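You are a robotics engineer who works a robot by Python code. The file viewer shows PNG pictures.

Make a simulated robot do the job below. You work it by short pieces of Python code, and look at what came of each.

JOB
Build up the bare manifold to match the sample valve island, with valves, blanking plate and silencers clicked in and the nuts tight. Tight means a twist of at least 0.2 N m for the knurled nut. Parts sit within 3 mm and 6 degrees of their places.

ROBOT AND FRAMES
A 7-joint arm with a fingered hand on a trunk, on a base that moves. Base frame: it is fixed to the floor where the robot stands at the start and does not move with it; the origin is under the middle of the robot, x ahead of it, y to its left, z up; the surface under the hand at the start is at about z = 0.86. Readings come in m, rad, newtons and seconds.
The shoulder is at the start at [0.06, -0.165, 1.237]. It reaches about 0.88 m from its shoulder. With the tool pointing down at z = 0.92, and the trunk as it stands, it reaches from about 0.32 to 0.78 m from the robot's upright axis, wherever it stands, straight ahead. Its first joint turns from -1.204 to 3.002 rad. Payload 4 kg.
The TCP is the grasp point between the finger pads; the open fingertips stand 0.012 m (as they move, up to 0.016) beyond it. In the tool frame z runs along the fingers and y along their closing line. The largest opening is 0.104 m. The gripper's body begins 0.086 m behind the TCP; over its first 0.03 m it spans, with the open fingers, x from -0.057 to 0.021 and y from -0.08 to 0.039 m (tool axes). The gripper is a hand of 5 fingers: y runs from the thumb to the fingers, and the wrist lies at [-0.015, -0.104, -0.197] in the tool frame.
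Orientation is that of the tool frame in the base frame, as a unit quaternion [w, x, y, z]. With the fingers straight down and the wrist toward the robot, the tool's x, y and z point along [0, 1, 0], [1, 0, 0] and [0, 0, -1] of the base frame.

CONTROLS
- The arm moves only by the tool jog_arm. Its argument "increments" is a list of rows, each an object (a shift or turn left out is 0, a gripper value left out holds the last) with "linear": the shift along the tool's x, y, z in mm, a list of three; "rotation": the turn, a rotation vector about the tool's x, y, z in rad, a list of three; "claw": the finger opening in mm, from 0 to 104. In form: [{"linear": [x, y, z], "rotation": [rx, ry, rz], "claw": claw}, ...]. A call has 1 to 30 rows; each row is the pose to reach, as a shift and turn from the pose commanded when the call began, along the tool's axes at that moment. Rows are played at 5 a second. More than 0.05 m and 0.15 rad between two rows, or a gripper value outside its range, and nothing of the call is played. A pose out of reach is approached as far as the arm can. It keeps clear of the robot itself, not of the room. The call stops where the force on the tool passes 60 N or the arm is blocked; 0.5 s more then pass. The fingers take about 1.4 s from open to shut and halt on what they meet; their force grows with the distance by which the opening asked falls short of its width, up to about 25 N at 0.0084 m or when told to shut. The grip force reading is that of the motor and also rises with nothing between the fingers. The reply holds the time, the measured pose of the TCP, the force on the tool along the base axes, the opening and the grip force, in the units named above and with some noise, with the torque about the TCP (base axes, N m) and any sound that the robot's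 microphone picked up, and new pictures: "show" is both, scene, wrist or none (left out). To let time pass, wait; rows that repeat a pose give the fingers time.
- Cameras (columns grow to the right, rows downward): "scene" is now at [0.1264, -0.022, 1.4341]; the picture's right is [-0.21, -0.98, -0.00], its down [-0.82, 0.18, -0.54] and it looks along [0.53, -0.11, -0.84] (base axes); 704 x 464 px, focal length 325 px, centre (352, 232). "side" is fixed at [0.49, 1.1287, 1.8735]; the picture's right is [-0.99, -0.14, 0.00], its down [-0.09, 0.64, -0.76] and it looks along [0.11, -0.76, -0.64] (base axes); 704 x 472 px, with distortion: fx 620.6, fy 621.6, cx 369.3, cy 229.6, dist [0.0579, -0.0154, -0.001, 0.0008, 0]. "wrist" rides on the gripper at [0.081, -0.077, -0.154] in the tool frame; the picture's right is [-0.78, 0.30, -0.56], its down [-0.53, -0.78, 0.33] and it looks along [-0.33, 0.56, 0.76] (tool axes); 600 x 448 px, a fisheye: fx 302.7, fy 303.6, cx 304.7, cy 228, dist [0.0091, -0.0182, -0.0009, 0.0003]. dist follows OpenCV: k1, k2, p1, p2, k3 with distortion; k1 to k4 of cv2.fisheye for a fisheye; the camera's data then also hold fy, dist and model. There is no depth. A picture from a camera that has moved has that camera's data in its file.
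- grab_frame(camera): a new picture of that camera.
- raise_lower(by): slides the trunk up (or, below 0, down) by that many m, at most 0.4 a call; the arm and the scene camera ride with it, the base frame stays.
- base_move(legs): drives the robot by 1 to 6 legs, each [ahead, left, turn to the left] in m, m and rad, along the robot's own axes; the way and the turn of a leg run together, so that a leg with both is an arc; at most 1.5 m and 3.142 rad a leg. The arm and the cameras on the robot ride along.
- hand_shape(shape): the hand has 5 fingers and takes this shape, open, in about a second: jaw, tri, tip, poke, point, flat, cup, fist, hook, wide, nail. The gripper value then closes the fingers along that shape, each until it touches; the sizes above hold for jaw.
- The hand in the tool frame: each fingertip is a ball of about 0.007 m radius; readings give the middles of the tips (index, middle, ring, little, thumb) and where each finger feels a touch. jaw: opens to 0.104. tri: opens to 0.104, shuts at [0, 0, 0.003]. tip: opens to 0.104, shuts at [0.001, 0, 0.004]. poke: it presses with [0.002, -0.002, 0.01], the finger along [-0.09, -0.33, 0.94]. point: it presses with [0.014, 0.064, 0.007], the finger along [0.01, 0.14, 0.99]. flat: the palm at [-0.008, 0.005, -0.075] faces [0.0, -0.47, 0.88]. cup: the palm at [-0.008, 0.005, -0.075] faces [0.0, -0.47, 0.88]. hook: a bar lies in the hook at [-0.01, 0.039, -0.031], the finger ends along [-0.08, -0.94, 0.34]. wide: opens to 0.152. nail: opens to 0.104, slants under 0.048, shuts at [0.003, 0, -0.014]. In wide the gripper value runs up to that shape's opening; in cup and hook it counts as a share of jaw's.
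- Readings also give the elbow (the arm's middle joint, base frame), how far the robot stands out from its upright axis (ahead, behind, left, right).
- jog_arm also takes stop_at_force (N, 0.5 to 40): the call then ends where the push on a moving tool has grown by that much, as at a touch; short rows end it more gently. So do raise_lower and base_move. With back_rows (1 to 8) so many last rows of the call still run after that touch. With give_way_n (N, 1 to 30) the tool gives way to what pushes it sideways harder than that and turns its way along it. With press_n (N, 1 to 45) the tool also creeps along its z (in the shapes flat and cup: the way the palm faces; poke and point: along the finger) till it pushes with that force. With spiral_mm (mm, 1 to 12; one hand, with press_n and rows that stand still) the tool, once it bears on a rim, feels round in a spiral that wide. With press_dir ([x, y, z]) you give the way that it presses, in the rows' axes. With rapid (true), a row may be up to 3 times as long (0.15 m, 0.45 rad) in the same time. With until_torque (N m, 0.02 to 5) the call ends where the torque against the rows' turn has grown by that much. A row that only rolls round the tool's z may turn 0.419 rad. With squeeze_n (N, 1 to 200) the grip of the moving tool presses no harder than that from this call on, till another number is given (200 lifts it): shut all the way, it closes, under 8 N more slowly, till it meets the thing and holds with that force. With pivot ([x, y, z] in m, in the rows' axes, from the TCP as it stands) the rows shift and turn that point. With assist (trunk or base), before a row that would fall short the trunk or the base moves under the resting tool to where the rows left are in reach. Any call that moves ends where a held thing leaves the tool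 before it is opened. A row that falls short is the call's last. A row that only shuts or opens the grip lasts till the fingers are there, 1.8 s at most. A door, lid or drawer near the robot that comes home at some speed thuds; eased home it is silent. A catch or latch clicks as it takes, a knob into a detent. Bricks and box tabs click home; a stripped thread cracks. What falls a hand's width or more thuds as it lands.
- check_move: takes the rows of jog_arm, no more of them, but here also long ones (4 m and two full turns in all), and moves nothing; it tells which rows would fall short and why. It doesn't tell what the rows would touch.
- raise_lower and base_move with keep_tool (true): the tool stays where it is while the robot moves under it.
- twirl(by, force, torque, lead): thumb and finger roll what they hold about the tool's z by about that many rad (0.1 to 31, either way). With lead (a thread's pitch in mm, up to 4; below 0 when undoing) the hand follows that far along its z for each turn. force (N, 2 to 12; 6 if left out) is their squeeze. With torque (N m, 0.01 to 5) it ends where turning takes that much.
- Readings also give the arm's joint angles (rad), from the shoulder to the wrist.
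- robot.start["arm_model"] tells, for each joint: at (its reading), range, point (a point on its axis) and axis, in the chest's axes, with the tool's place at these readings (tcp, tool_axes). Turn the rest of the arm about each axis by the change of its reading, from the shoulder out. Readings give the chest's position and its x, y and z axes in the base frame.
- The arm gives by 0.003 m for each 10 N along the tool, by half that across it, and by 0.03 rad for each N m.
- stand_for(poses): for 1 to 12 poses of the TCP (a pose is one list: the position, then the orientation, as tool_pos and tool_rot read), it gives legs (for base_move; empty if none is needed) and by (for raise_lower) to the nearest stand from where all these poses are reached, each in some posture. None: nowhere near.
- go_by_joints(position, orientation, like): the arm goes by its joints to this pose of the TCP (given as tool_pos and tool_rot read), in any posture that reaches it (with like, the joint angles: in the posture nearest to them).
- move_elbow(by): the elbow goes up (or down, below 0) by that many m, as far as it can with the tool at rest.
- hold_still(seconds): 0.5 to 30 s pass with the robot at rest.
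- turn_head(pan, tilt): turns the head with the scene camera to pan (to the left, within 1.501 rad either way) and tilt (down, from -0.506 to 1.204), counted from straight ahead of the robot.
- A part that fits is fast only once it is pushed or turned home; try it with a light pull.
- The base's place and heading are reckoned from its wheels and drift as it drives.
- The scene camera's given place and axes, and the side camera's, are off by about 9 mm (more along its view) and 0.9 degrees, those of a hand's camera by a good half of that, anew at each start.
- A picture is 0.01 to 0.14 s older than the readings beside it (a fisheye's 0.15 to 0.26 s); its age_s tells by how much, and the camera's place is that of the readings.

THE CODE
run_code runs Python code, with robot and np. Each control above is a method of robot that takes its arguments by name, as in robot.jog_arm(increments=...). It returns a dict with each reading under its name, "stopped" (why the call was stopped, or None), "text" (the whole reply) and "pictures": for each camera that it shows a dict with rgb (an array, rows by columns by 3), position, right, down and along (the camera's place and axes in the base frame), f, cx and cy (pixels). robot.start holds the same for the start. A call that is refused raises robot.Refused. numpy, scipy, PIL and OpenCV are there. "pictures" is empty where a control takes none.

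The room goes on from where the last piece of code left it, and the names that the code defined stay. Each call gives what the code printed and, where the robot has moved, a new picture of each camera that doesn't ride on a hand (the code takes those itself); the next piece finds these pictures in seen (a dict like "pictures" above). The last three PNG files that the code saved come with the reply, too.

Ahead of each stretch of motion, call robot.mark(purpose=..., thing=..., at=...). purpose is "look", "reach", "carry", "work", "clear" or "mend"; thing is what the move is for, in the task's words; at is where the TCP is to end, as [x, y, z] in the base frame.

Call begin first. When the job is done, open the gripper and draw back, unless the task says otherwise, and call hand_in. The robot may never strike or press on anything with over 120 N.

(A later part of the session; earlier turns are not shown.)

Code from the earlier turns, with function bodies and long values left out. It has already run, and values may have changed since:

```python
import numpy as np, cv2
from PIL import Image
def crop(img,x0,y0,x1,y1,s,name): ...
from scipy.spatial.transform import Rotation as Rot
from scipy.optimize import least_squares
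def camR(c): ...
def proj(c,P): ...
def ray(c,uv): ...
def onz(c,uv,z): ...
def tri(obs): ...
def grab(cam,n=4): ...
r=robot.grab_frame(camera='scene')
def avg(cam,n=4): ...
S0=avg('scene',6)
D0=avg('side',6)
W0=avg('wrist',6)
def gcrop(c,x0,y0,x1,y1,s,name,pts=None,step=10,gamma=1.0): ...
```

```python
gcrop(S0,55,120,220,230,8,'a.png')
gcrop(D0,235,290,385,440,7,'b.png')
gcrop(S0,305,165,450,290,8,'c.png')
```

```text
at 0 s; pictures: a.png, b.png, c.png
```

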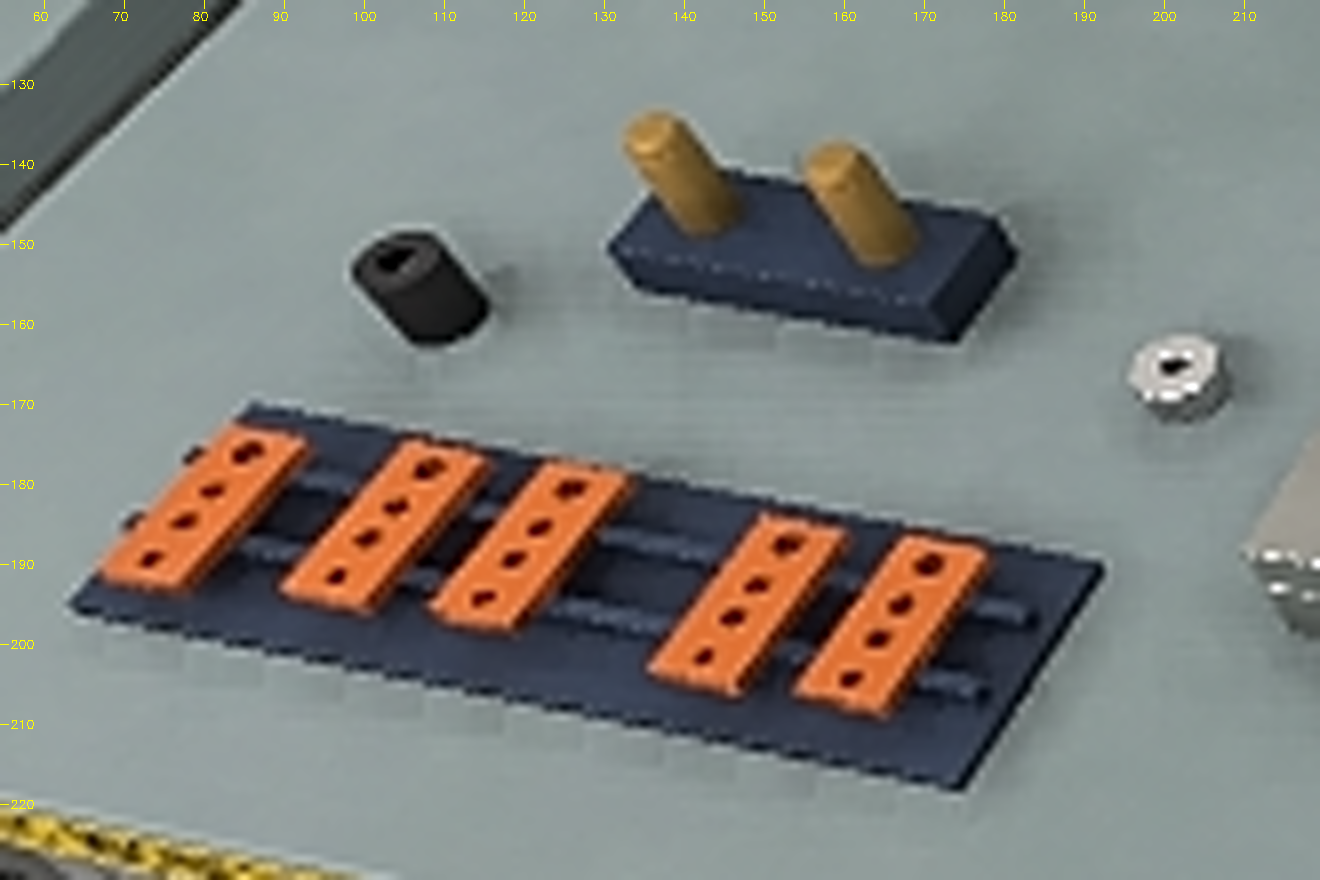

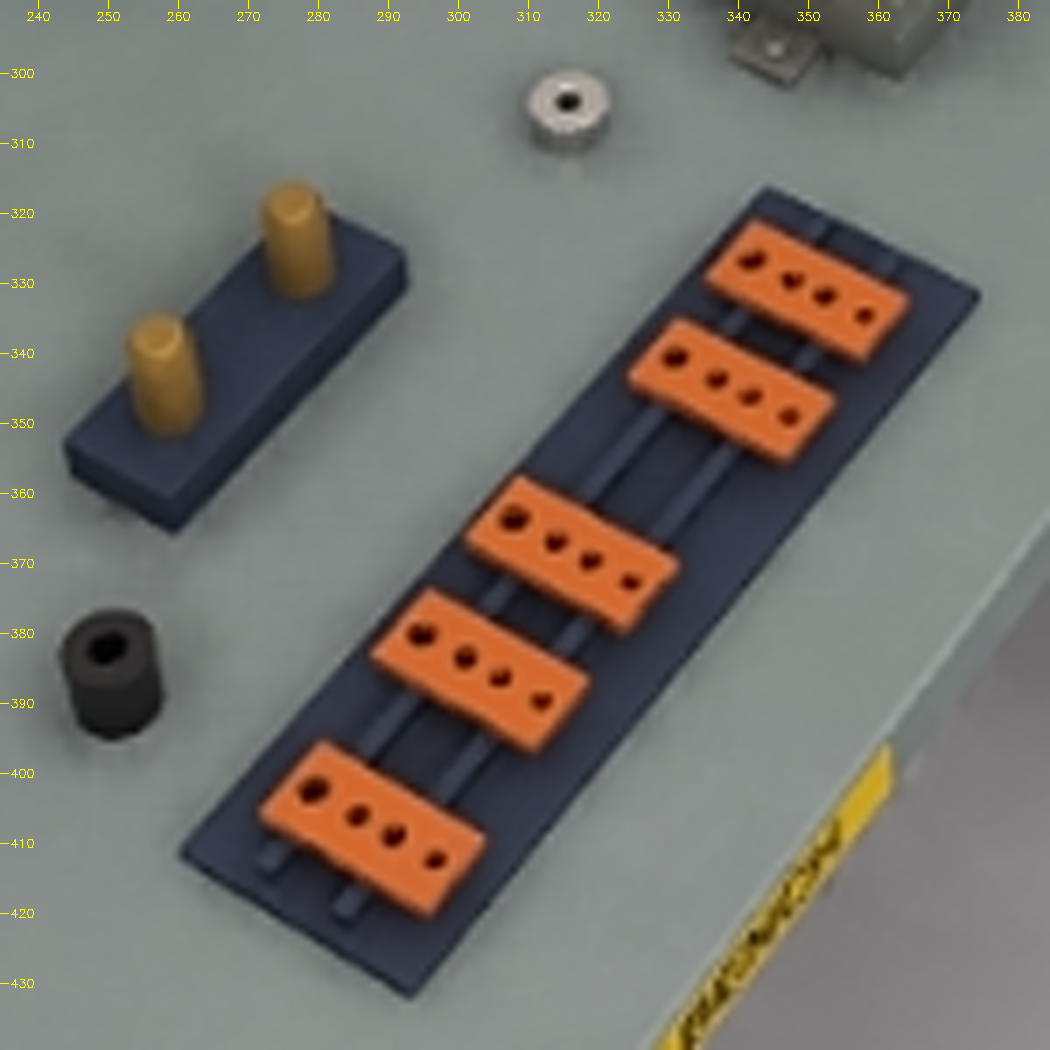

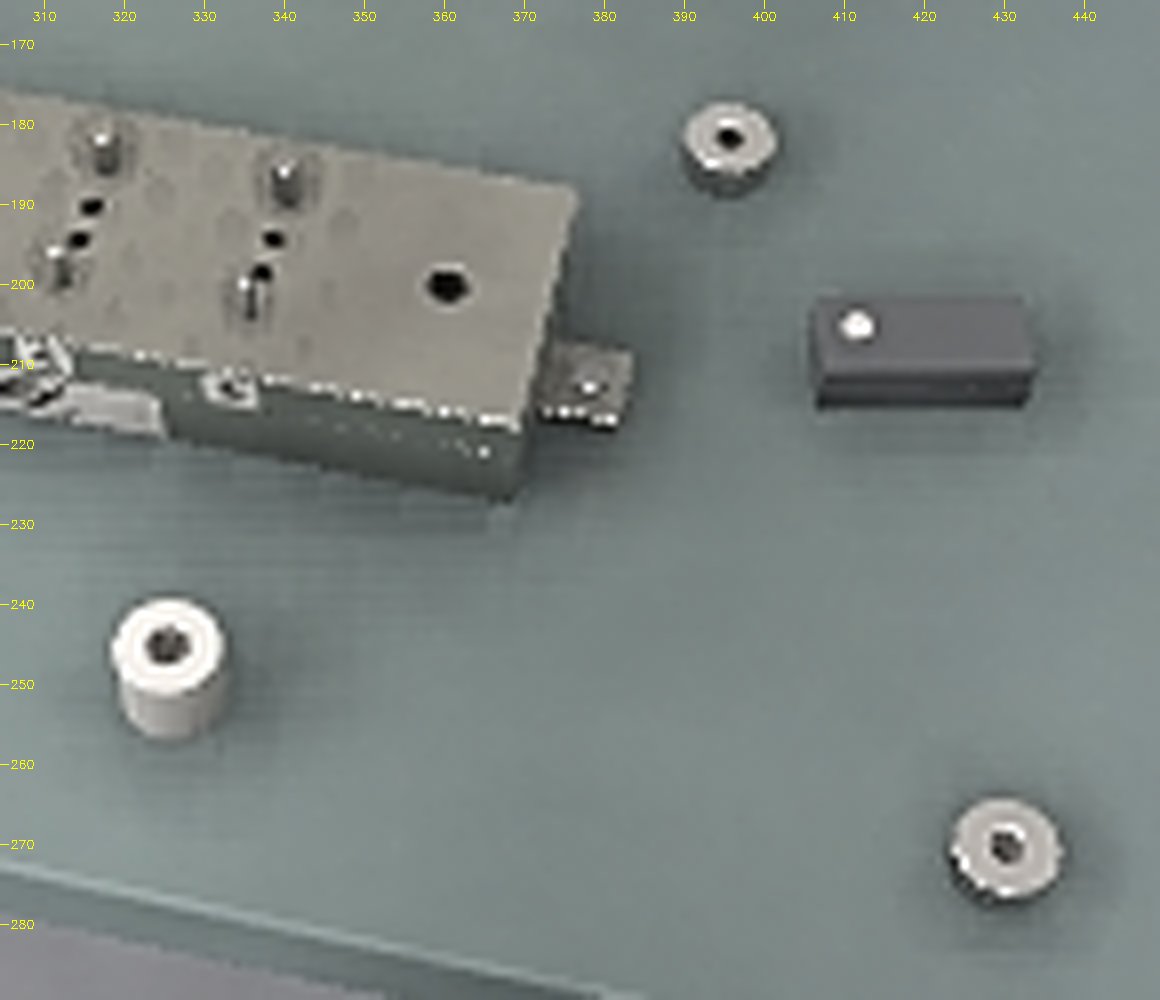

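```python
def blob(c,uv,r=2.5,sign=-1,ch=None,it=3):
    img=c['rgb'].astype(float)
    g=img.mean(2) if ch is None else img[:,:,ch]
    u,v=uv
    for _ in range(it):
        R=int(np.ceil(r+2)); x0=int(round(u));y0=int(round(v))
        ys,xs=np.mgrid[max(0,y0-R):min(g.shape[0],y0+R+1),max(0,x0-R):min(g.shape[1],x0+R+1)]
        p=g[ys,xs]*sign; d=np.hypot(xs-u,ys-v)
        bg=np.median(p[(d>r)&(d<r+1.5)]); pk=p[d<=r].max()
        w=np.clip(p-(bg+0.25*(pk-bg)),0,None)*np.clip(r+0.5-d,0,1)
        if w.sum()<=0: break
        u,v=(w*xs).sum()/w.sum(),(w*ys).sum()/w.sum()
    return np.array([u,v])
OBS=[] # (view, name, uv, sigma)
VIEWS={'S0':dict(c=S0,kind='scene'),'D0':dict(c=D0,kind='side'),'W0':dict(c=W0,kind='wrist')}
def add(view,name,uv,r=None,sign=-1,sig=0.3,ch=None):
    if uv is None: return
    p=blob(VIEWS[view]['c'],uv,r,sign,ch) if r else np.array(uv,float)
    if np.linalg.norm(p-uv)>1.2: print('moved',view,name,uv,p)
    OBS.append((view,name,p,sig))
T={'mL':((229,177),(354.5,276),None,3.2),'mR':((360.5,200.3),(418.7,207),(35.8,110.2),3.5),
'p1r':((250.3,178.7),(364.2,262.8),None,1.8),'p1f':((248.3,182.7),(368.4,264.5),None,1.8),
'p2r':((271.8,182.5),(375.7,250.3),None,1.8),'p2f':((269.8,186.6),(380,252.2),None,1.8),
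'p3r':((293.6,186.5),(386.6,238.6),(25,54.6),1.8),'p3f':((291.8,190.6),(391,240.3),None,1.8),
'p4r':((315.9,190.4),(397.3,227.1),(28.5,70.5),1.8),'p4f':((314.4,194.5),(401.5,229),(22.4,73.4),1.8),
'p5r':((338.7,194.4),(407.5,216.3),(33,88.8),1.8),'p5f':((337.2,198.6),(411.6,218),(26.7,91.7),1.8),
'nA':((201.3,165.3),(315.7,304.1),None,2.3),'nB':((395.6,181.7),(401.3,191.4),(96.8,126),2.2),
'nC':((430.3,270.3),(486,196.8),None,2.3),'nD':((538.6,174.3),(426.5,130),(252.2,263.5),2.3),
'cW1':((325.3,245.2),(450.5,235.8),None,3),'cW2':((526.9,133.6),(389.5,119.4),(295.3,211.4),2.6),
'cK1':((103.8,152),(249.8,382.2),None,3),'cK2':((594,271.3),None,(164.4,414.7),3.5)}
for k,(s,d,w,r) in T.items():
    sg=0.25 if k[0] in 'mp' else 0.5
    add('S0',k,s,r,sig=sg); add('D0',k,d,r,sig=sg); add('W0',k,w,r*1.2,sig=sg)
T={'dG':((562.5,142.7),(408.3,108.9),(315.3,253.6)),'dB':((561.8,212.3),(466.1,130.5),(209.3,327.5)),
'dR':((539.1,233.9),None,(147.4,327.3)),'dP':((411.5,205.1),(430.4,188.3),(69.3,162))}
for k,(s,d,w) in T.items():
    add('S0',k,s,2.8,1,0.4,0 if k in('dB','dG') else 1); add('D0',k,d,2,1,0.4,0 if k in('dB','dG') else 1); add('W0',k,w,4,1,0.4,0 if k in('dB','dG') else 1)
add('S0','dY',(580,237.2),2.8,1,0.4,2); add('W0','dY',(192.3,371),4,1,0.4,2)
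add('S0','hY1',(585.2,235.4),2);add('W0','hY1',(202.5,373.2),2.5);add('S0','hY2',(586.4,242.2),2);add('W0','hY2',(193.5,381.3),2.5)
GS={1:[(85.4,176),(81,180.8),(77.5,184.6),(73.3,189.3)],2:[(108,178),(103.9,182.8),(100.4,186.8),(96.5,191.5)],3:[(125.9,180.6),(121.9,185.4),(118.6,189.3),(114.9,194.2)],4:[(152.9,187.5),(149.1,192.6),(146.1,196.6),(142.4,201.5)],5:[(170.5,190.1),(167,195.2),(164.1,199.3),(160.7,204.4)]}
GD={1:[(279.4,402.4),(285.6,406.1),(290.7,408.9),(296.7,412.4)],2:[(294.8,380.2),(301,383.5),(306,386.3),(311.8,389.6)],3:[(308,363.6),(313.9,366.9),(318.9,369.6),(324.6,372.7)],4:[(331,340.5),(336.9,343.6),(341.7,346.2),(347.3,349)],5:[(342,326.8),(347.8,329.5),(352.3,331.7),(358,334.5)]}
for g in GS:
    for j in range(4):
        add('S0',f'g{g}{j}',GS[g][j],2.5 if j==0 else 2,-1,0.3,0); add('D0',f'g{g}{j}',GD[g][j],2.8 if j==0 else 2.2,-1,0.3,0)
def qR(q): return Rot.from_quat([q[1],q[2],q[3],q[0]]).as_matrix()
def corr(c,d):
    # d: 3 shift, 3 rot in the camera's own frame
    R=camR(c); R2=R@Rot.from_rotvec(d[3:]).as_matrix()
    o=dict(c); o['position']=c['position']+R@d[:3]; o['right'],o['down'],o['along']=R2.T
    return o
PRI={'scene':[.005,.005,.008,.009,.009,.009],'side':[.005,.005,.008,.009,.009,.009],'wrist':[.003,.003,.004,.005,.005,.005]}
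def zgroup(n):
    if n[0] in 'mp': return 'man'
    if n[0]=='g': return 'gas'
    if n[0]=='n': return 'nut'
    if n[0]=='c': return 'coil'
    if n in('dG','dB','dR','dY'): return 'dot'
    return None
def bundle():
    names=sorted({o[1] for o in OBS}); kinds=['scene','side','wrist']
    P0=[]
    for n in names:
        ob=[(VIEWS[o[0]]['c'],o[2]) for o in OBS if o[1]==n]
        P0.append(tri(ob)[0] if len(ob)>1 else onz(ob[0][0],ob[0][1],0.88)[0])
    x0=np.r_[np.zeros(18),np.ravel(P0)]
    byv={v:[o for o in OBS if o[0]==v] for v in VIEWS}
    def res(x):
        P=x[18:].reshape(-1,3); r=[]
        for v,ob in byv.items():
            if not ob: continue
            k=kinds.index(VIEWS[v]['kind']); c=corr(VIEWS[v]['c'],x[6*k:6*k+6])
            pp=proj(c,P[[names.index(o[1]) for o in ob]])
            r.append(((pp-np.array([o[2] for o in ob]))/np.array([o[3] for o in ob])[:,None]).ravel())
        for k,kk in enumerate(kinds): r.append(x[6*k:6*k+6]/np.array(PRI[kk]))
        for g in ['man','gas','nut','coil','dot']:
            i=[j for j,n in enumerate(names) if zgroup(n)==g]; r.append((P[i,2]-P[i,2].mean())/0.0003)
        return np.concatenate(r)
    s=least_squares(res,x0,loss='soft_l1',x_scale=0.001)
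    cov=np.linalg.inv(s.jac.T@s.jac)
    return {k:s.x[6*i:6*i+6] for i,k in enumerate(kinds)},dict(zip(names,s.x[18:].reshape(-1,3))),s,np.sqrt(np.diag(cov))
DC,PT,s,sd=bundle()
print(DC,np.sqrt(np.mean(s.fun**2)),sd[:24])
for k,v in PT.items(): print(k,v)
```

```text
moved D0 cW2 (389.5, 119.4) [389.7062 117.099 ]
{'scene': array([-0.0002, -0.0045,  0.0016, -0.0013, -0.0091, -0.0023]), 'side': array([ 0.0006, -0.0019, -0.0032, -0.001 , -0.0012,  0.0048]), 'wrist': array([-0.0013,  0.001 ,  0.0006, -0.0015,  0.0007, -0.0003])} 0.33579315551115163 [0.0031 0.0037 0.0037 0.0038 0.0027 0.0029 0.0044 0.0046 0.0082 0.0026 0.0029 0.0045 0.003  0.003  0.0035 0.0041 0.0038 0.0029 0.0046 0.0047 0.0042 0.0037
 0.0036 0.0042]
cK1 [0.8175 0.448  0.8906]
cK2 [ 0.2971 -0.5031  0.8906]
cW1 [ 0.4541 -0.03    0.8906]
cW2 [ 0.6643 -0.562   0.8907]
dB [ 0.427  -0.5104  0.8987]
dG [ 0.6104 -0.62    0.8987]
dP [ 0.5153 -0.2236  0.8867]
dR [ 0.3892 -0.4396  0.8987]
dY [ 0.3659 -0.5126  0.8987]
g10 [0.7527 0.4797 0.8831]
g11 [0.7391 0.4858 0.8831]
g12 [0.7283 0.4906 0.8831]
g13 [0.7157 0.4965 0.8832]
g20 [0.7356 0.4275 0.883 ]
g21 [0.7221 0.4334 0.8831]
g22 [0.7111 0.4387 0.8831]
g23 [0.6984 0.4443 0.8831]
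g30 [0.7187 0.3859 0.8831]
g31 [0.7055 0.3922 0.883 ]
g32 [0.6946 0.3972 0.8831]
g33 [0.682  0.4029 0.8831]
g40 [0.6844 0.323  0.8831]
g41 [0.6708 0.3292 0.8831]
g42 [0.6601 0.3342 0.8831]
g43 [0.6477 0.3399 0.8831]
g50 [0.6684 0.2833 0.8831]
g51 [0.6553 0.2894 0.8831]
g52 [0.6444 0.2944 0.8831]
g53 [0.6317 0.3001 0.8831]
hY1 [ 0.3689 -0.5268  0.8958]
hY2 [ 0.3543 -0.5198  0.8965]
mL [0.6622 0.15   0.9021]
mR [ 0.5391 -0.1179  0.902 ]
nA [0.7373 0.2226 0.8779]
nB [ 0.5922 -0.2112  0.8779]
nC [ 0.3669 -0.2154  0.8779]
nD [ 0.5463 -0.5347  0.8779]
p1f [0.6364 0.1092 0.9021]
p1r [0.6469 0.1043 0.9021]
p2f [0.6154 0.0641 0.9021]
p2r [0.6261 0.0591 0.9021]
p3f [0.5948 0.019  0.9022]
p3r [0.6057 0.014  0.9021]
p4f [ 0.5739 -0.0265  0.9021]
p4r [ 0.5847 -0.0314  0.9022]
p5f [ 0.5532 -0.0717  0.9022]
p5r [ 0.5639 -0.0767  0.9021]
at 0 s; pictures: none, as the robot has not moved
```

```python
OBS[:]=[o for o in OBS if not(o[0]=='D0' and o[1]=='cW2')]; add('D0','cW2',(389.5,119.4),None,sig=0.5)
DC,PT,s,sd=bundle()
Sc=corr(S0,DC['scene']); Dc=corr(D0,DC['side']); Wc=corr(W0,DC['wrist'])
vv=PT['mL']-PT['mR']; print(np.linalg.norm(vv)); vv[2]=0; vv/=np.linalg.norm(vv); uu=np.array([vv[1],-vv[0],0]); print(uu,np.degrees(np.arctan2(uu[1],uu[0])))
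MC=(PT['mL']+PT['mR'])/2
def tf(P): P=np.array(P)-MC; return np.round(np.array([P@uu,P@vv,P[...,2]]).T*1000,1)
def t2(n,s=None,d=None,w=None):
    ob=[(c,np.array(p)) for c,p in((Sc,s),(Dc,d),(Wc,w)) if p is not None]
    P,e=tri(ob); print(n,P,tf(P),e); return P
t2('man corner FL top',(210.3,188.4),(363,290));t2('man corner FL bottom',(215.8,198.5),(362.5,301))
t2('man RL top',(225.5,162.6),(333.6,276.6));t2('man FR top',(369.8,217.8),(437.3,207.2),(17,133.8));t2('man RR top',(376.8,188.2),(410.7,196.6),(62.5,111.5));t2('man FR bot',(368.7,227),(436,216.5),(21.8,146.6))
t2('pin5r top',(340.1,185.6),(402.6,210.3),(40.3,79.5));t2('pin5f top',(335.5,199.8),(416.8,215.5),(18.6,90));t2('pin1r top',(251,170),(358.7,256.7))
t2('sil1 top',(135.8,136.6),(257,337.5));t2('sil2 top',(158.3,140),(276,318.4))
t2('holder corner',(170.8,157.3),(292.3,325.3));t2('holder corner bot',(174,162.2),(293,330.3))
t2('tray corner',(174.5,218),(374.6,331.7));t2('tray corner',(63,195),(293.2,432))
t2('g5 c',(178.2,188.2),(342.3,320.8));t2('g5 c',(165,208.5),(364.3,332));t2('g5 c',(153.3,206.2),(358,340.7));t2('g5 c',(167,186.3),(335,328.8))
t2('studG',(570.5,124.5),(401.8,96.8),(337,242.8));t2('studB',(585.8,201.8),(469,116.8),(236.5,340));t2('studY',(608.3,231.8),(492.5,118),(215,391.8));t2('studR',(530.5,225.3),(478.2,140.3),(129,309))
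for k,v in PT.items(): print(k,tf(v),end='; ')
print()
zt=0.866
for uv in [(0,210),(305,272),(385,290),(625,345),(577,100),(160,49)]: print(uv,onz(Sc,uv,zt)[0],tf(onz(Sc,uv,zt)[0]))
print('robot',tf([0,0,0]))
gcrop(S0,245,28,420,145,7,'a.png'); gcrop(D0,215,120,360,265,8,'b.png')
```

```text
0.2947334638788118
[ 0.9085 -0.4179  0.    ] -24.705179187655457
man corner FL top [0.6378 0.1892 0.902 ] [-39.  173.2  -0.4] [array([-0.,  0.]), array([-0., -0.])]
man corner FL bottom [0.6389 0.1899 0.8673] [-38.3 174.2 -35.2] [array([ 0.1, -0.2]), array([0.2, 0.2])]
man RL top [0.7087 0.1574 0.9025] [ 38.6 173.9   0.1] [array([ 0. , -0.1]), array([0.1, 0.1])]
man FR top [ 0.4923 -0.126   0.9021] [ -39.4 -174.    -0.3] [array([-0.6,  0.1]), array([ 0.2, -0.3]), array([0.4, 0.3])]
man RR top [ 0.5637 -0.1593  0.903 ] [  39.4 -174.4    0.6] [array([ 0. , -0.1]), array([-0.1, -0. ]), array([-0.2,  0.2])]
man FR bot [ 0.4933 -0.1266  0.8693] [ -38.3 -174.2  -33.2] [array([ 0.1, -0.5]), array([0.3, 0.3]), array([ 0. , -0.1])]
pin5r top [ 0.5772 -0.083   0.9157] [ 19.7 -99.4  13.2] [array([ 0. , -0.5]), array([0.1, 0.2]), array([-0.1,  0.3])]
pin5f top [ 0.5407 -0.0669  0.916 ] [ -20.2 -100.1   13.5] [array([ 0.1, -0. ]), array([0.1, 0.1]), array([ 0.1, -0.2])]
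pin1r top [0.6607 0.0986 0.915 ] [ 19.6 100.4  12.6] [array([ 0. , -0.1]), array([0., 0.])]
sil1 top [0.8251 0.361  0.9165] [ 59.3 407.5  14. ] [array([ 0.1, -0.3]), array([0.2, 0.3])]
sil2 top [0.8005 0.3071 0.9169] [ 59.5 348.3  14.4] [array([ 0. , -0.1]), array([0.1, 0.1])]
holder corner [0.7733 0.2921 0.8836] [ 41.1 323.3 -18.8] [array([-0.1,  0.2]), array([-0.2, -0.2])]
holder corner bot [0.7732 0.292  0.8676] [ 41.  323.1 -34.8] [array([-0. ,  0.2]), array([-0.1, -0.2])]
tray corner [0.6009 0.2751 0.8691] [-108.5  235.7  -33.3] [array([ 0. , -0.1]), array([0.1, 0.1])]
tray corner [0.717  0.5273 0.8704] [-108.4  513.4  -32. ] [array([-0.1,  0.2]), array([-0.2, -0.2])]
g5 c [0.671  0.2666 0.8836] [-41.3 257.4 -18.8] [array([-0.,  0.]), array([-0., -0.])]
g5 c [0.6202 0.2902 0.8824] [-97.2 257.6 -20.1] [array([ 0.1, -0.2]), array([0.2, 0.2])]
g5 c [0.6301 0.3151 0.8834] [-98.6 284.3 -19. ] [array([-0. ,  0.1]), array([-0., -0.])]
g5 c [0.6818 0.2913 0.8843] [-41.7 284.3 -18.2] [array([ 0.1, -0.2]), array([0.1, 0.2])]
studG [ 0.6332 -0.6361  0.9302] [ 301.8 -578.5   27.8] [array([0.2, 0.2]), array([0.2, 0.3]), array([ 0.7, -0.8])]
studB [ 0.423  -0.5401  0.9302] [  70.7 -579.2   27.8] [array([-0.1,  0.2]), array([-0.1, -0.1]), array([-0.1,  0. ])]
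studY [ 0.3532 -0.5398  0.9306] [   7.1 -608.1   28.1] [array([-0.4, -0.2]), array([0.1, 0. ]), array([0.2, 0.5])]
studR [ 0.3948 -0.4101  0.9303] [  -9.3 -472.8   27.8] [array([0.4, 0. ]), array([-0.1,  0.1]), array([-0.2, -0.3])]
cK1 [ 16.9 483.  -11.7]; cK2 [ -58.9 -598.2  -11.7]; cW1 [-113.8 -103.   -11.7]; cW2 [ 299.3 -498.3  -11.6]; dB [  62.  -550.6   -3.2]; dG [ 274.3 -573.6   -3.1]; dP [  22.4 -253.2  -15.3]; dR [  -1.9 -502.    -3.2]; dY [   7.4 -578.    -3.2]; g10 [-55.3 484.8 -19.1]; g11 [-70.2 484.7 -19. ]; g12 [-82.  484.6 -19. ]; g13 [-96.  484.6 -19. ]; g20 [-49.1 430.2 -19.1]; g21 [-63.8 429.9 -19.1]; g22 [-76.1 430.2 -19. ]; g23 [-89.9 429.9 -19.1]; g30 [-47.1 385.4 -19.1]; g31 [-61.7 385.5 -19.1]; g32 [-73.7 385.5 -19.1]; g33 [-87.6 385.5 -19.1]; g40 [-52.  313.9 -19.1]; g41 [-66.9 313.9 -19.1]; g42 [-78.7 313.9 -19.1]; g43 [-92.4 314.  -19.1]; g50 [-49.9 271.1 -19.1]; g51 [-64.4 271.3 -19.1]; g52 [-76.3 271.2 -19.1]; g53 [-90.3 271.1 -19. ]; hY1 [  16.1 -589.6   -6.2]; hY2 [  -0.1 -589.4   -5.5]; mL [  0.  147.4   0. ]; mR [   0.  -147.4   -0. ]; nA [ 38.  244.8 -24.1]; nB [  87.2 -209.9  -24.1]; nC [-115.8 -307.7  -24.1]; nD [ 180.5 -522.9  -24.1]; p1f [-6.4 99.6  0.1]; p1r [ 5.2 99.5  0.1]; p2f [-6.6 49.9  0.1]; p2r [ 5.2 49.8  0.1]; p3f [-6.6  0.3  0.1]; p3r [5.4 0.3 0. ]; p4f [ -6.6 -49.8   0.1]; p4r [  5.3 -49.7   0.1]; p5f [ -6.5 -99.5   0.1]; p5r [  5.3 -99.6   0.1]; 
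(0, 210) [0.7057 0.6575 0.866 ] [-173.   627.   -36.5]
(305, 272) [0.4183 0.0172 0.866 ] [-166.5  -74.9  -36.5]
(385, 290) [ 0.351  -0.1244  0.866 ] [-168.5 -231.7  -36.5]
(625, 345) [ 0.1728 -0.4952  0.866 ] [-175.5 -642.9  -36.5]
(577, 100) [ 0.7866 -0.7878  0.866 ] [ 504.5 -652.3  -36.5]
(160, 49) [1.3186 0.3846 0.866 ] [497.8 635.2 -36.5]
robot [-539.4 -265.3 -902.5]
at 0 s; pictures: a.png, b.png
```

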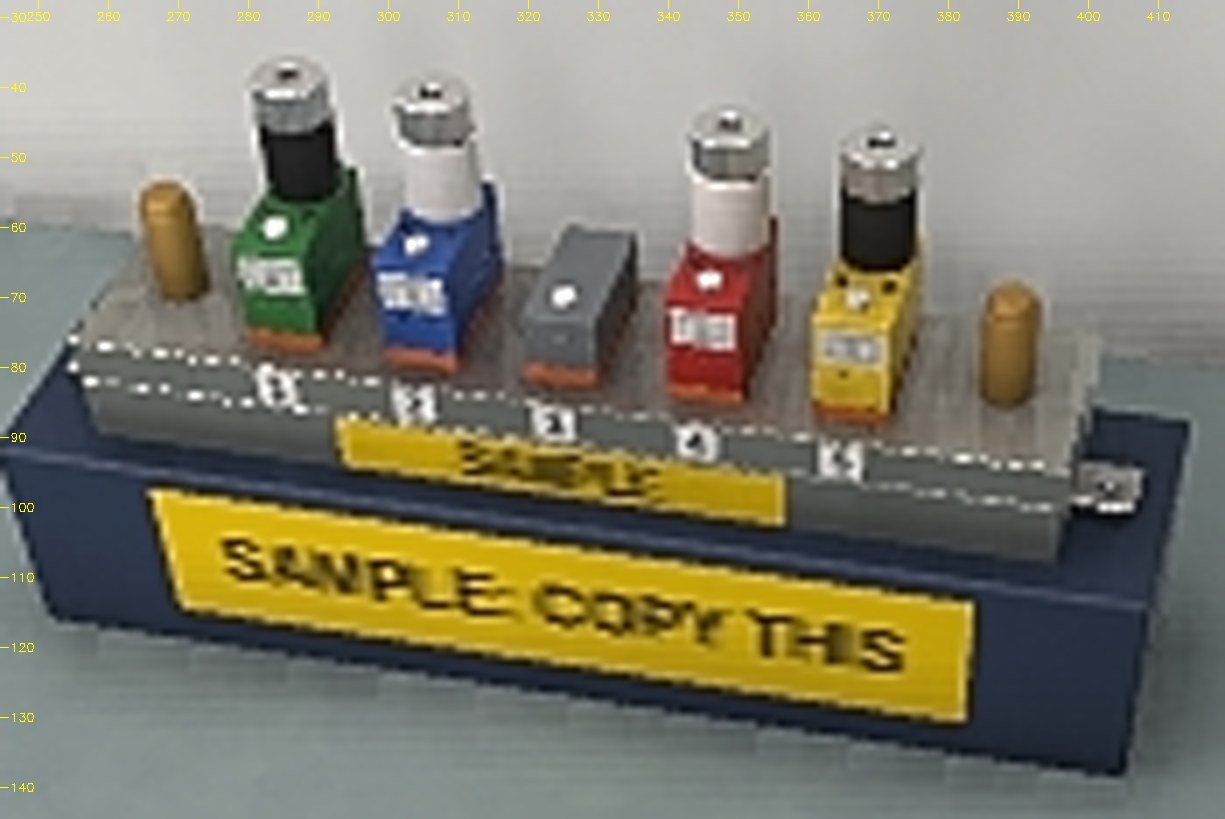

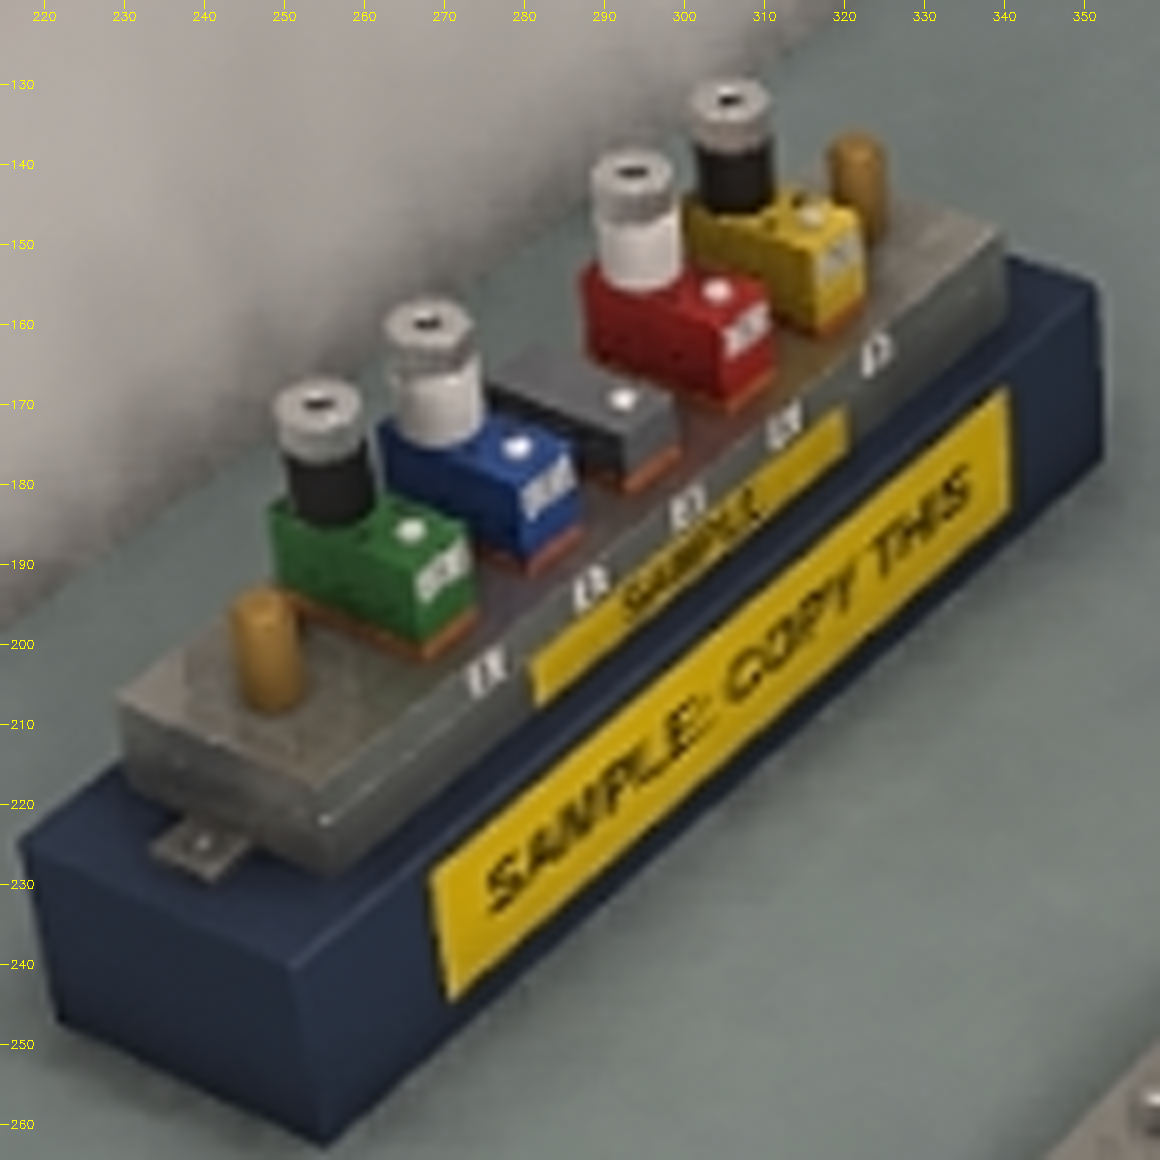

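```python
t2('S nut1',(285.5,38.3),(254.3,170));t2('S nut2',(306,40.8),(268,160));t2('S nut4',(348.7,45.2),(293.5,141));t2('S nut5',(370.2,48),(305.6,132))
t2('S dot1',(283.6,60.1),(265.8,185.6));t2('S dot3',(325,70),(292.3,169.3));t2('S dot4',(345.8,67.5),(304.1,155.7))
t2('S man FL',(254,77.3),(253.8,217.8));t2('S man FR',(398.3,95),(340,149.3));t2('S silL',(268,55.3),(247.2,195.5));t2('S silR',(389,69.8),(321.8,138.3))
t2('S ped FL',(244.8,92.2),(251,240.5));t2('S ped FR',(408.2,114),(351.5,154.8))
AM=robot.start['arm_model']
Jp=np.array(AM['point']);Ja=np.array(AM['axis']);Ja/=np.linalg.norm(Ja,axis=1)[:,None];Q0=np.array(AM['at']);QR=np.array(AM['range'])
R0=np.array(AM['tool_axes']).T; U,_,Vt=np.linalg.svd(R0); R0=U@Vt; T0=np.array(AM['tcp'])
def rv(a,t):
    K=np.array([[0,-a[2],a[1]],[a[2],0,-a[0]],[-a[1],a[0],0]]); return np.eye(3)+np.sin(t)*K+(1-np.cos(t))*K@K
def fk(q,full=False):
    R=np.eye(3);t=np.zeros(3);ps=[];ax=[]
    for i in range(7):
        ps.append(R@Jp[i]+t);ax.append(R@Ja[i])
        Ri=rv(Ja[i],q[i]-Q0[i]); t=t+R@(Jp[i]-Ri@Jp[i]); R=R@Ri
    if full: return R@T0+t,R@R0,np.array(ps),np.array(ax)
    return R@T0+t,R@R0
def ik(p,R,q0,it=60,mg=0.08):
    q=np.array(q0,float)
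    for _ in range(it):
        pp,RR,ps,ax=fk(q,True)
        e=np.r_[p-pp,0.3*Rot.from_matrix(R@RR.T).as_rotvec()]
        if np.linalg.norm(e)<2e-4: break
        J=np.vstack([np.cross(ax,pp-ps).T,0.3*ax.T])
        act=np.ones(7)
        for k in range(2):
            Jm=J*act; dq=Jm.T@np.linalg.solve(Jm@Jm.T+4e-4*np.eye(6),e)
            bad=((q<=QR[:,0]+mg+1e-6)&(dq<0))|((q>=QR[:,1]-mg-1e-6)&(dq>0)); act[bad]=0
        dq*=min(1,0.3/np.abs(dq).max()); q=np.clip(q+dq,QR[:,0]+mg,QR[:,1]-mg)
    return q,np.linalg.norm(e)
def Rdown(yaw):
    c,s=np.cos(yaw),np.sin(yaw); return np.array([[-s,c,0],[c,s,0],[0,0,-1.]]).T
def test(st,pos,yaw,zc=1.238):
    # st: (u,v,heading deg) of robot in the table frame, pos in mm
    h=np.radians(st[2]); d=(np.array(pos[:2])-st[:2])/1000
    p=np.array([d[0]*np.cos(h)+d[1]*np.sin(h),-d[0]*np.sin(h)+d[1]*np.cos(h),0.9025+pos[2]/1000-zc])
    R=Rdown(np.radians(yaw)-h); q=Q0.copy()
    p0=T0; y0=0
    for a in np.linspace(0,1,5)[1:]:
        q,e=ik(p0+(p-p0)*a,Rdown((np.radians(yaw)-h)*a),q,it=25 if a<1 else 80)
    return e,q,p
PARTS={'g1':((-75,485,-15),0),'g5':((-70,271,-15),0),'s1':((59,407,5),0),'cK1':((17,483,-15),45),'nA':((38,245,-20),20),
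'st1':((0,100,5),0),'st5':((0,-100,5),0),'n5':((12,-100,70),0),'cW1':((-114,-103,-15),0),'nC':((-116,-308,-20),0),'pl':((15,-270,-20),-100),
'G':((288,-576,-10),-10),'B':((66,-565,-10),-73),'Y':((7,-593,-10),-91),'R':((-5,-487,-10),104),'cW2':((299,-498,-15),-20),'cK2':((-59,-598,-15),-30)}
for st in [(-539,-265,24.7),(-480,300,0),(-480,100,0),(-460,-100,0),(-450,0,0),(-450,-50,20)]:
    print(st,' '.join(f"{k}:{test(np.array(st),p,y)[0]*1000:.0f}" for k,(p,y) in PARTS.items()))
```

```text
S nut1 [ 0.9243 -0.0244  1.047 ] [310.5  98.8 144.5] [array([-0. ,  0.2]), array([-0.1, -0.2])]
S nut2 [ 0.9033 -0.0692  1.0469] [310.2  49.3 144.5] [array([-0. ,  0.2]), array([-0.1, -0.1])]
S nut4 [ 0.8623 -0.1601  1.0472] [310.9 -50.4 144.8] [array([-0.1,  0.3]), array([-0.1, -0.3])]
S nut5 [ 0.841  -0.2046  1.0474] [310.2 -99.7 145. ] [array([-0. ,  0.1]), array([-0. , -0.1])]
S dot1 [ 0.897  -0.0115  1.0134] [280.3  99.1 110.9] [array([ 0., -0.]), array([0., 0.])]
S dot3 [ 0.8555 -0.1019  1.0017] [280.4  -0.3  99.2] [array([ 0., -0.]), array([0., 0.])]
S dot4 [ 0.8349 -0.1475  1.0136] [280.8 -50.4 111.2] [array([-0.,  0.]), array([-0., -0.])]
S man FL [0.9082 0.0661 0.9757] [258.1 174.4  73.2] [array([ 0.1, -0.6]), array([0.3, 0.5])]
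S man FR [ 0.7646 -0.255   0.9724] [ 261.8 -177.4   69.9] [array([-0.4,  1. ]), array([-0.3, -0.8])]
S silL [0.9328 0.0239 1.0084] [298.1 146.3 106. ] [array([-0.1,  0.4]), array([-0.2, -0.4])]
S silR [ 0.8089 -0.2419  1.0098] [ 296.6 -147.   107.3] [array([-0.2,  0.6]), array([-0.2, -0.5])]
S ped FL [0.911  0.0995 0.9368] [246.7 205.9  34.3] [array([-0.,  0.]), array([-0., -0.])]
S ped FR [ 0.7366 -0.2756  0.9412] [ 245.  -207.8   38.7] [array([ 0. , -0.1]), array([0., 0.])]
(-539, -265, 24.7) g1:257 g5:82 s1:203 cK1:224 nA:45 st1:0 st5:0 n5:0 cW1:0 nC:5 pl:17 G:0 B:0 Y:0 R:0 cW2:0 cK2:0
(-480, 300, 0) g1:0 g5:0 s1:0 cK1:0 nA:0 st1:0 st5:0 n5:0 cW1:0 nC:0 pl:0 G:263 B:95 Y:94 R:169 cW2:199 cK2:88
(-480, 100, 0) g1:94 g5:0 s1:12 cK1:34 nA:0 st1:0 st5:0 n5:0 cW1:6 nC:0 pl:0 G:156 B:0 Y:0 R:114 cW2:87 cK2:0
(-460, -100, 0) g1:326 g5:91 s1:217 cK1:242 nA:12 st1:0 st5:0 n5:0 cW1:0 nC:17 pl:0 G:15 B:0 Y:0 R:0 cW2:0 cK2:0
(-450, 0, 0) g1:220 g5:0 s1:133 cK1:143 nA:0 st1:0 st5:0 n5:0 cW1:31 nC:0 pl:0 G:53 B:0 Y:0 R:0 cW2:20 cK2:0
(-450, -50, 20) g1:126 g5:0 s1:35 cK1:49 nA:0 st1:0 st5:0 n5:2 cW1:59 nC:20 pl:0 G:8 B:0 Y:0 R:0 cW2:0 cK2:0
at 0 s; pictures: none, as the robot has not moved
```

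```python
print(onz(Sc,(375,413),0.2),onz(Sc,(375,413),0.3),tri([(Sc,np.array([315,454.])),(Dc,np.array([549,446.]))]))
def show(st,keys,zc=1.238):
    print(st,zc)
    for k in keys:
        p,y=PARTS[k]; e,q,pc=test(np.array(st),p,y,zc); _,_,ps,_=fk(q,True)
        print('  ',k,'%.0f'%(e*1000),np.round(q,2),'tcp',np.round(pc,2),'elb',np.round(ps[3],2))
show((-500,360,0),['g1','g5','s1','st1','st5','cK1','nA'])
show((-500,320,0),['g1','g5','s1','st1','st5','cK1','nA'])
show((-500,-220,0),['G','B','Y','R','pl','cW2','cK2','st1','st5','n5','cW1','nC'])
def pose_list(P,yaw):
    q=Rot.from_matrix(Rdown(yaw)).as_quat(); return [float(x) for x in P]+[float(q[3]),float(q[0]),float(q[1]),float(q[2])]
ya=np.arctan2(uu[1],uu[0])
def fromtf(p): return MC+(p[0]*uu+p[1]*vv+np.array([0,0,p[2]]))/1000
for ks in (['g1','g5','s1','st1','st5'],['G','B','Y','R','pl','cW2','cK2','st1','st5','n5']):
    r=robot.stand_for(poses=[pose_list(fromtf(PARTS[k][0]),ya+np.radians(PARTS[k][1])) for k in ks]); print(r['text'])
```

```text
[[ 0.1927 -0.1004  0.2   ]] [[ 0.1877 -0.0941  0.3   ]] (array([0.1229, 0.1044, 0.2565]), [array([ 0.1, -0.7]), array([0.6, 0.2])])
(-500, 360, 0) 1.238
   g1 0 [ 0.74  0.16 -1.29  1.94  0.14 -1.81  1.33] tcp [ 0.42  0.12 -0.35] elb [ 0.29 -0.2  -0.25]
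   g5 0 [ 0.59  0.82 -1.05  2.28  0.32 -1.51  1.19] tcp [ 0.43 -0.09 -0.35] elb [ 0.2 -0.4 -0.2]
   s1 0 [ 0.86  0.31 -1.09  1.73  0.33 -1.55  1.08] tcp [ 0.56  0.05 -0.33] elb [ 0.31 -0.25 -0.21]
   st1 0 [ 0.62  1.22 -0.9   2.04  0.72 -1.03  0.89] tcp [ 0.5  -0.26 -0.33] elb [ 0.15 -0.47 -0.1 ]
   st5 0 [ 0.65  1.49 -0.99  1.64  1.33 -0.6   0.24] tcp [ 0.5  -0.46 -0.33] elb [ 0.09 -0.5  -0.03]
   cK1 0 [ 0.85  0.3  -1.13  1.69  0.66 -1.19  0.39] tcp [ 0.52  0.12 -0.35] elb [ 0.31 -0.24 -0.21]
   nA 0 [ 0.7   0.82 -0.95  1.9   0.69 -1.1   0.59] tcp [ 0.54 -0.12 -0.36] elb [ 0.23 -0.4  -0.18]
(-500, 320, 0) 1.238
   g1 0 [ 0.77  0.05 -1.32  1.83  0.14 -1.81  1.36] tcp [ 0.42  0.16 -0.35] elb [ 0.3  -0.16 -0.24]
   g5 0 [ 0.61  0.68 -1.1   2.25  0.27 -1.6   1.21] tcp [ 0.43 -0.05 -0.35] elb [ 0.22 -0.36 -0.22]
   s1 0 [ 0.88  0.21 -1.12  1.65  0.31 -1.57  1.11] tcp [ 0.56  0.09 -0.33] elb [ 0.32 -0.21 -0.21]
   st1 0 [ 0.63  1.11 -0.9   2.08  0.64 -1.15  0.94] tcp [ 0.5  -0.22 -0.33] elb [ 0.17 -0.46 -0.12]
   st5 0 [ 0.63  1.47 -0.97  1.75  1.16 -0.65  0.43] tcp [ 0.5  -0.42 -0.33] elb [ 0.1  -0.5  -0.03]
   cK1 0 [ 0.87  0.2  -1.16  1.61  0.62 -1.19  0.43] tcp [ 0.52  0.16 -0.35] elb [ 0.32 -0.21 -0.21]
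   nA 0 [ 0.72  0.72 -0.98  1.89  0.62 -1.17  0.64] tcp [ 0.54 -0.08 -0.36] elb [ 0.24 -0.37 -0.19]
(-500, -220, 0) 1.238
   G 7 [ 1.29  0.33 -0.73  0.12  0.87 -0.73 -0.11] tcp [ 0.79 -0.36 -0.35] elb [ 0.38 -0.26 -0.08]
   B 0 [ 0.75  0.81 -0.81  1.58  0.4  -1.78  1.7 ] tcp [ 0.57 -0.34 -0.35] elb [ 0.24 -0.4  -0.17]
   Y 0 [ 0.75  0.93 -0.88  1.67  0.56 -1.93  2.04] tcp [ 0.51 -0.37 -0.35] elb [ 0.21 -0.42 -0.15]
   R 0 [ 0.9   0.99 -1.    1.36  1.88 -1.48 -1.59] tcp [ 0.5  -0.27 -0.35] elb [ 0.22 -0.43 -0.11]
   pl 2 [ 1.37  0.24 -1.77  1.39  1.29 -1.93  2.92] tcp [ 0.52 -0.05 -0.36] elb [ 0.39 -0.22 -0.07]
   cW2 1 [ 1.29  0.19 -0.79  0.12  0.61 -0.76  0.35] tcp [ 0.8  -0.28 -0.35] elb [ 0.39 -0.21 -0.08]
   cK2 0 [ 0.57  1.49 -1.05  2.08  0.57 -1.03  1.47] tcp [ 0.44 -0.38 -0.35] elb [ 0.09 -0.5  -0.03]
   st1 20 [ 1.25 -0.32 -1.64  1.17  0.63 -1.45  1.59] tcp [ 0.5   0.32 -0.33] elb [ 0.36 -0.03 -0.1 ]
   st5 0 [ 0.85  0.15 -1.2   1.77  0.25 -1.7   1.22] tcp [ 0.5   0.12 -0.33] elb [ 0.32 -0.19 -0.22]
   n5 0 [ 0.98  0.14 -1.15  1.79  0.37 -1.79  1.21] tcp [ 0.51  0.12 -0.27] elb [ 0.35 -0.19 -0.18]
   cW1 0 [ 0.7   0.18 -1.34  2.05  0.1  -1.89  1.38] tcp [ 0.39  0.12 -0.35] elb [ 0.28 -0.2  -0.25]
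   nC 0 [ 0.53  0.86 -1.12  2.4   0.23 -1.55  1.27] tcp [ 0.38 -0.09 -0.36] elb [ 0.18 -0.41 -0.2 ]
legs: [[0.225, 0.3, 0.0]]
by: 0.0
legs: [[0.15, 0.0, 0.0]]
by: 0.0
at 0 s; pictures: scene, side
```

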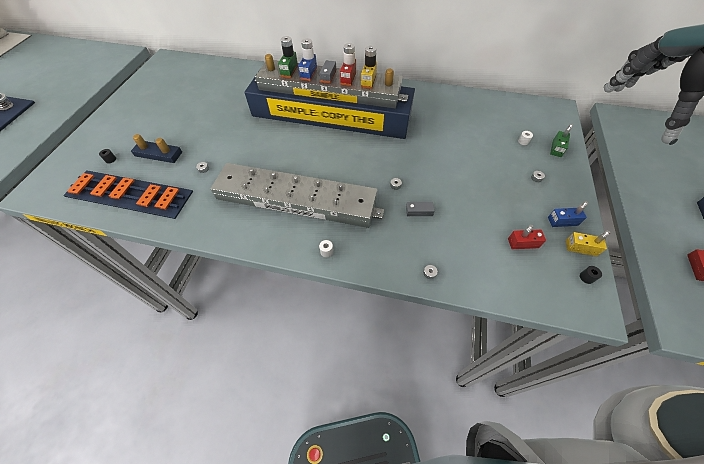

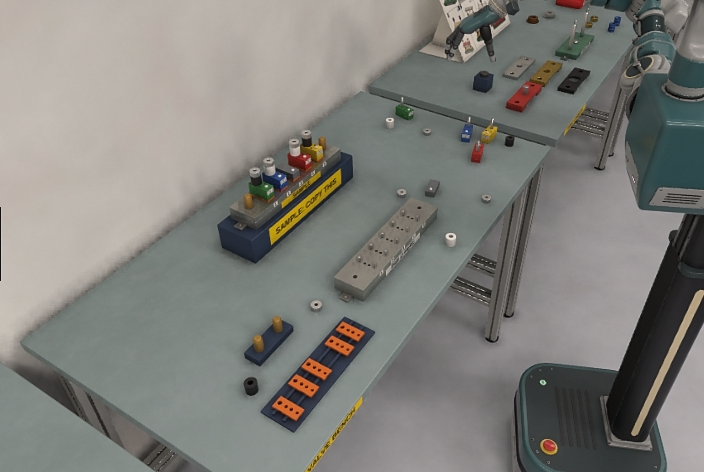

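```python
def leg_to(cur,goal):
    # cur, goal: x,y,heading in the base frame -> one arc
    th=(goal[2]-cur[2]+np.pi)%(2*np.pi)-np.pi
    c,s=np.cos(cur[2]),np.sin(cur[2]); d=np.array([[c,s],[-s,c]])@(np.array(goal[:2])-cur[:2])
    if abs(th)<1e-6: return [float(d[0]),float(d[1]),0.0]
    V=np.array([[np.sin(th),-(1-np.cos(th))],[1-np.cos(th),np.sin(th)]])/th
    a=np.linalg.solve(V,d); return [float(a[0]),float(a[1]),float(th)]
g=fromtf((-515,390,0)); leg=leg_to(np.array([0,0,0.]),[g[0],g[1],ya]); print(g,leg)
robot.mark(purpose='reach',thing='gaskets',at=[float(x) for x in fromtf((-76,-108,227))])
r=robot.base_move(legs=[leg]); print(r['text']); LAST=r
```

```text
[0.296  0.5851 0.9025] [0.16526003969315722, 0.6398654052668418, -0.4311867191197658]
time: 4.1
tool_pos: [0.4847, -0.0448, 1.1299]
tool_rot: [-0.002, 0.848, 0.53, -0.001]
force: [-0.2, 0.2, -0.6]
ft_torque: [-0.01, 0.02, 0.0]
width: 0.1035
grasp_force: 0.1
shape: jaw
fingertips: [[0.0064, 0.0581, 0.0032], [-0.0102, 0.0588, 0.004], [-0.0281, 0.0585, 0.0004], [-0.0428, 0.0573, -0.0197], [0.0002, -0.0595, 0.0024]]
joint angles: [0.838, 1.827, -0.728, 1.773, 1.74, -1.014, 0.035]
elbow: [0.104, 0.1394, 1.2979]
trunk travel left (down, up): [-0.732, 0.178]
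robot x, y, heading: [0.3104, 0.5933, -0.453]
stands out: [0.516, 0.24, 0.24, 0.572]
chest position: [0.3053, 0.59, 1.2363]
chest axes: [[0.899, -0.438, -0.001], [0.438, 0.899, 0.0041], [-0.0009, -0.0041, 1.0]]
head pan, tilt: [-0.208, 0.998]
at 4 s; pictures: scene, side
```

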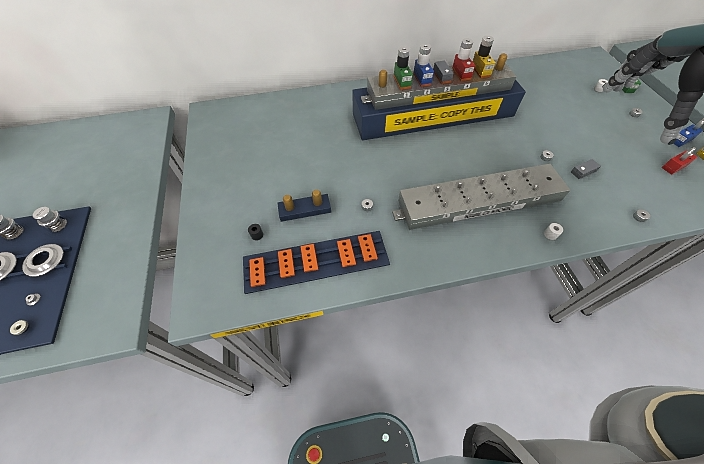

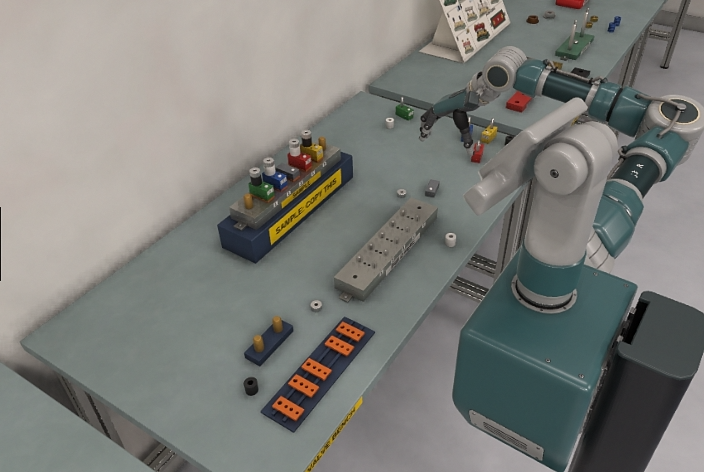

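```python
S1=avg('scene',4); W1=avg('wrist',6)
names=list(PT); PP=np.array([PT[n] for n in names])
gcrop(S1,235,150,600,300,4,'a.png',proj(corr(S1,DC['scene']),PP),step=20)
gcrop(W1,0,0,600,448,2.4,'b.png',proj(corr(W1,DC['wrist']),PP),step=20)
```

```text
at 4 s; pictures: a.png, b.png
```

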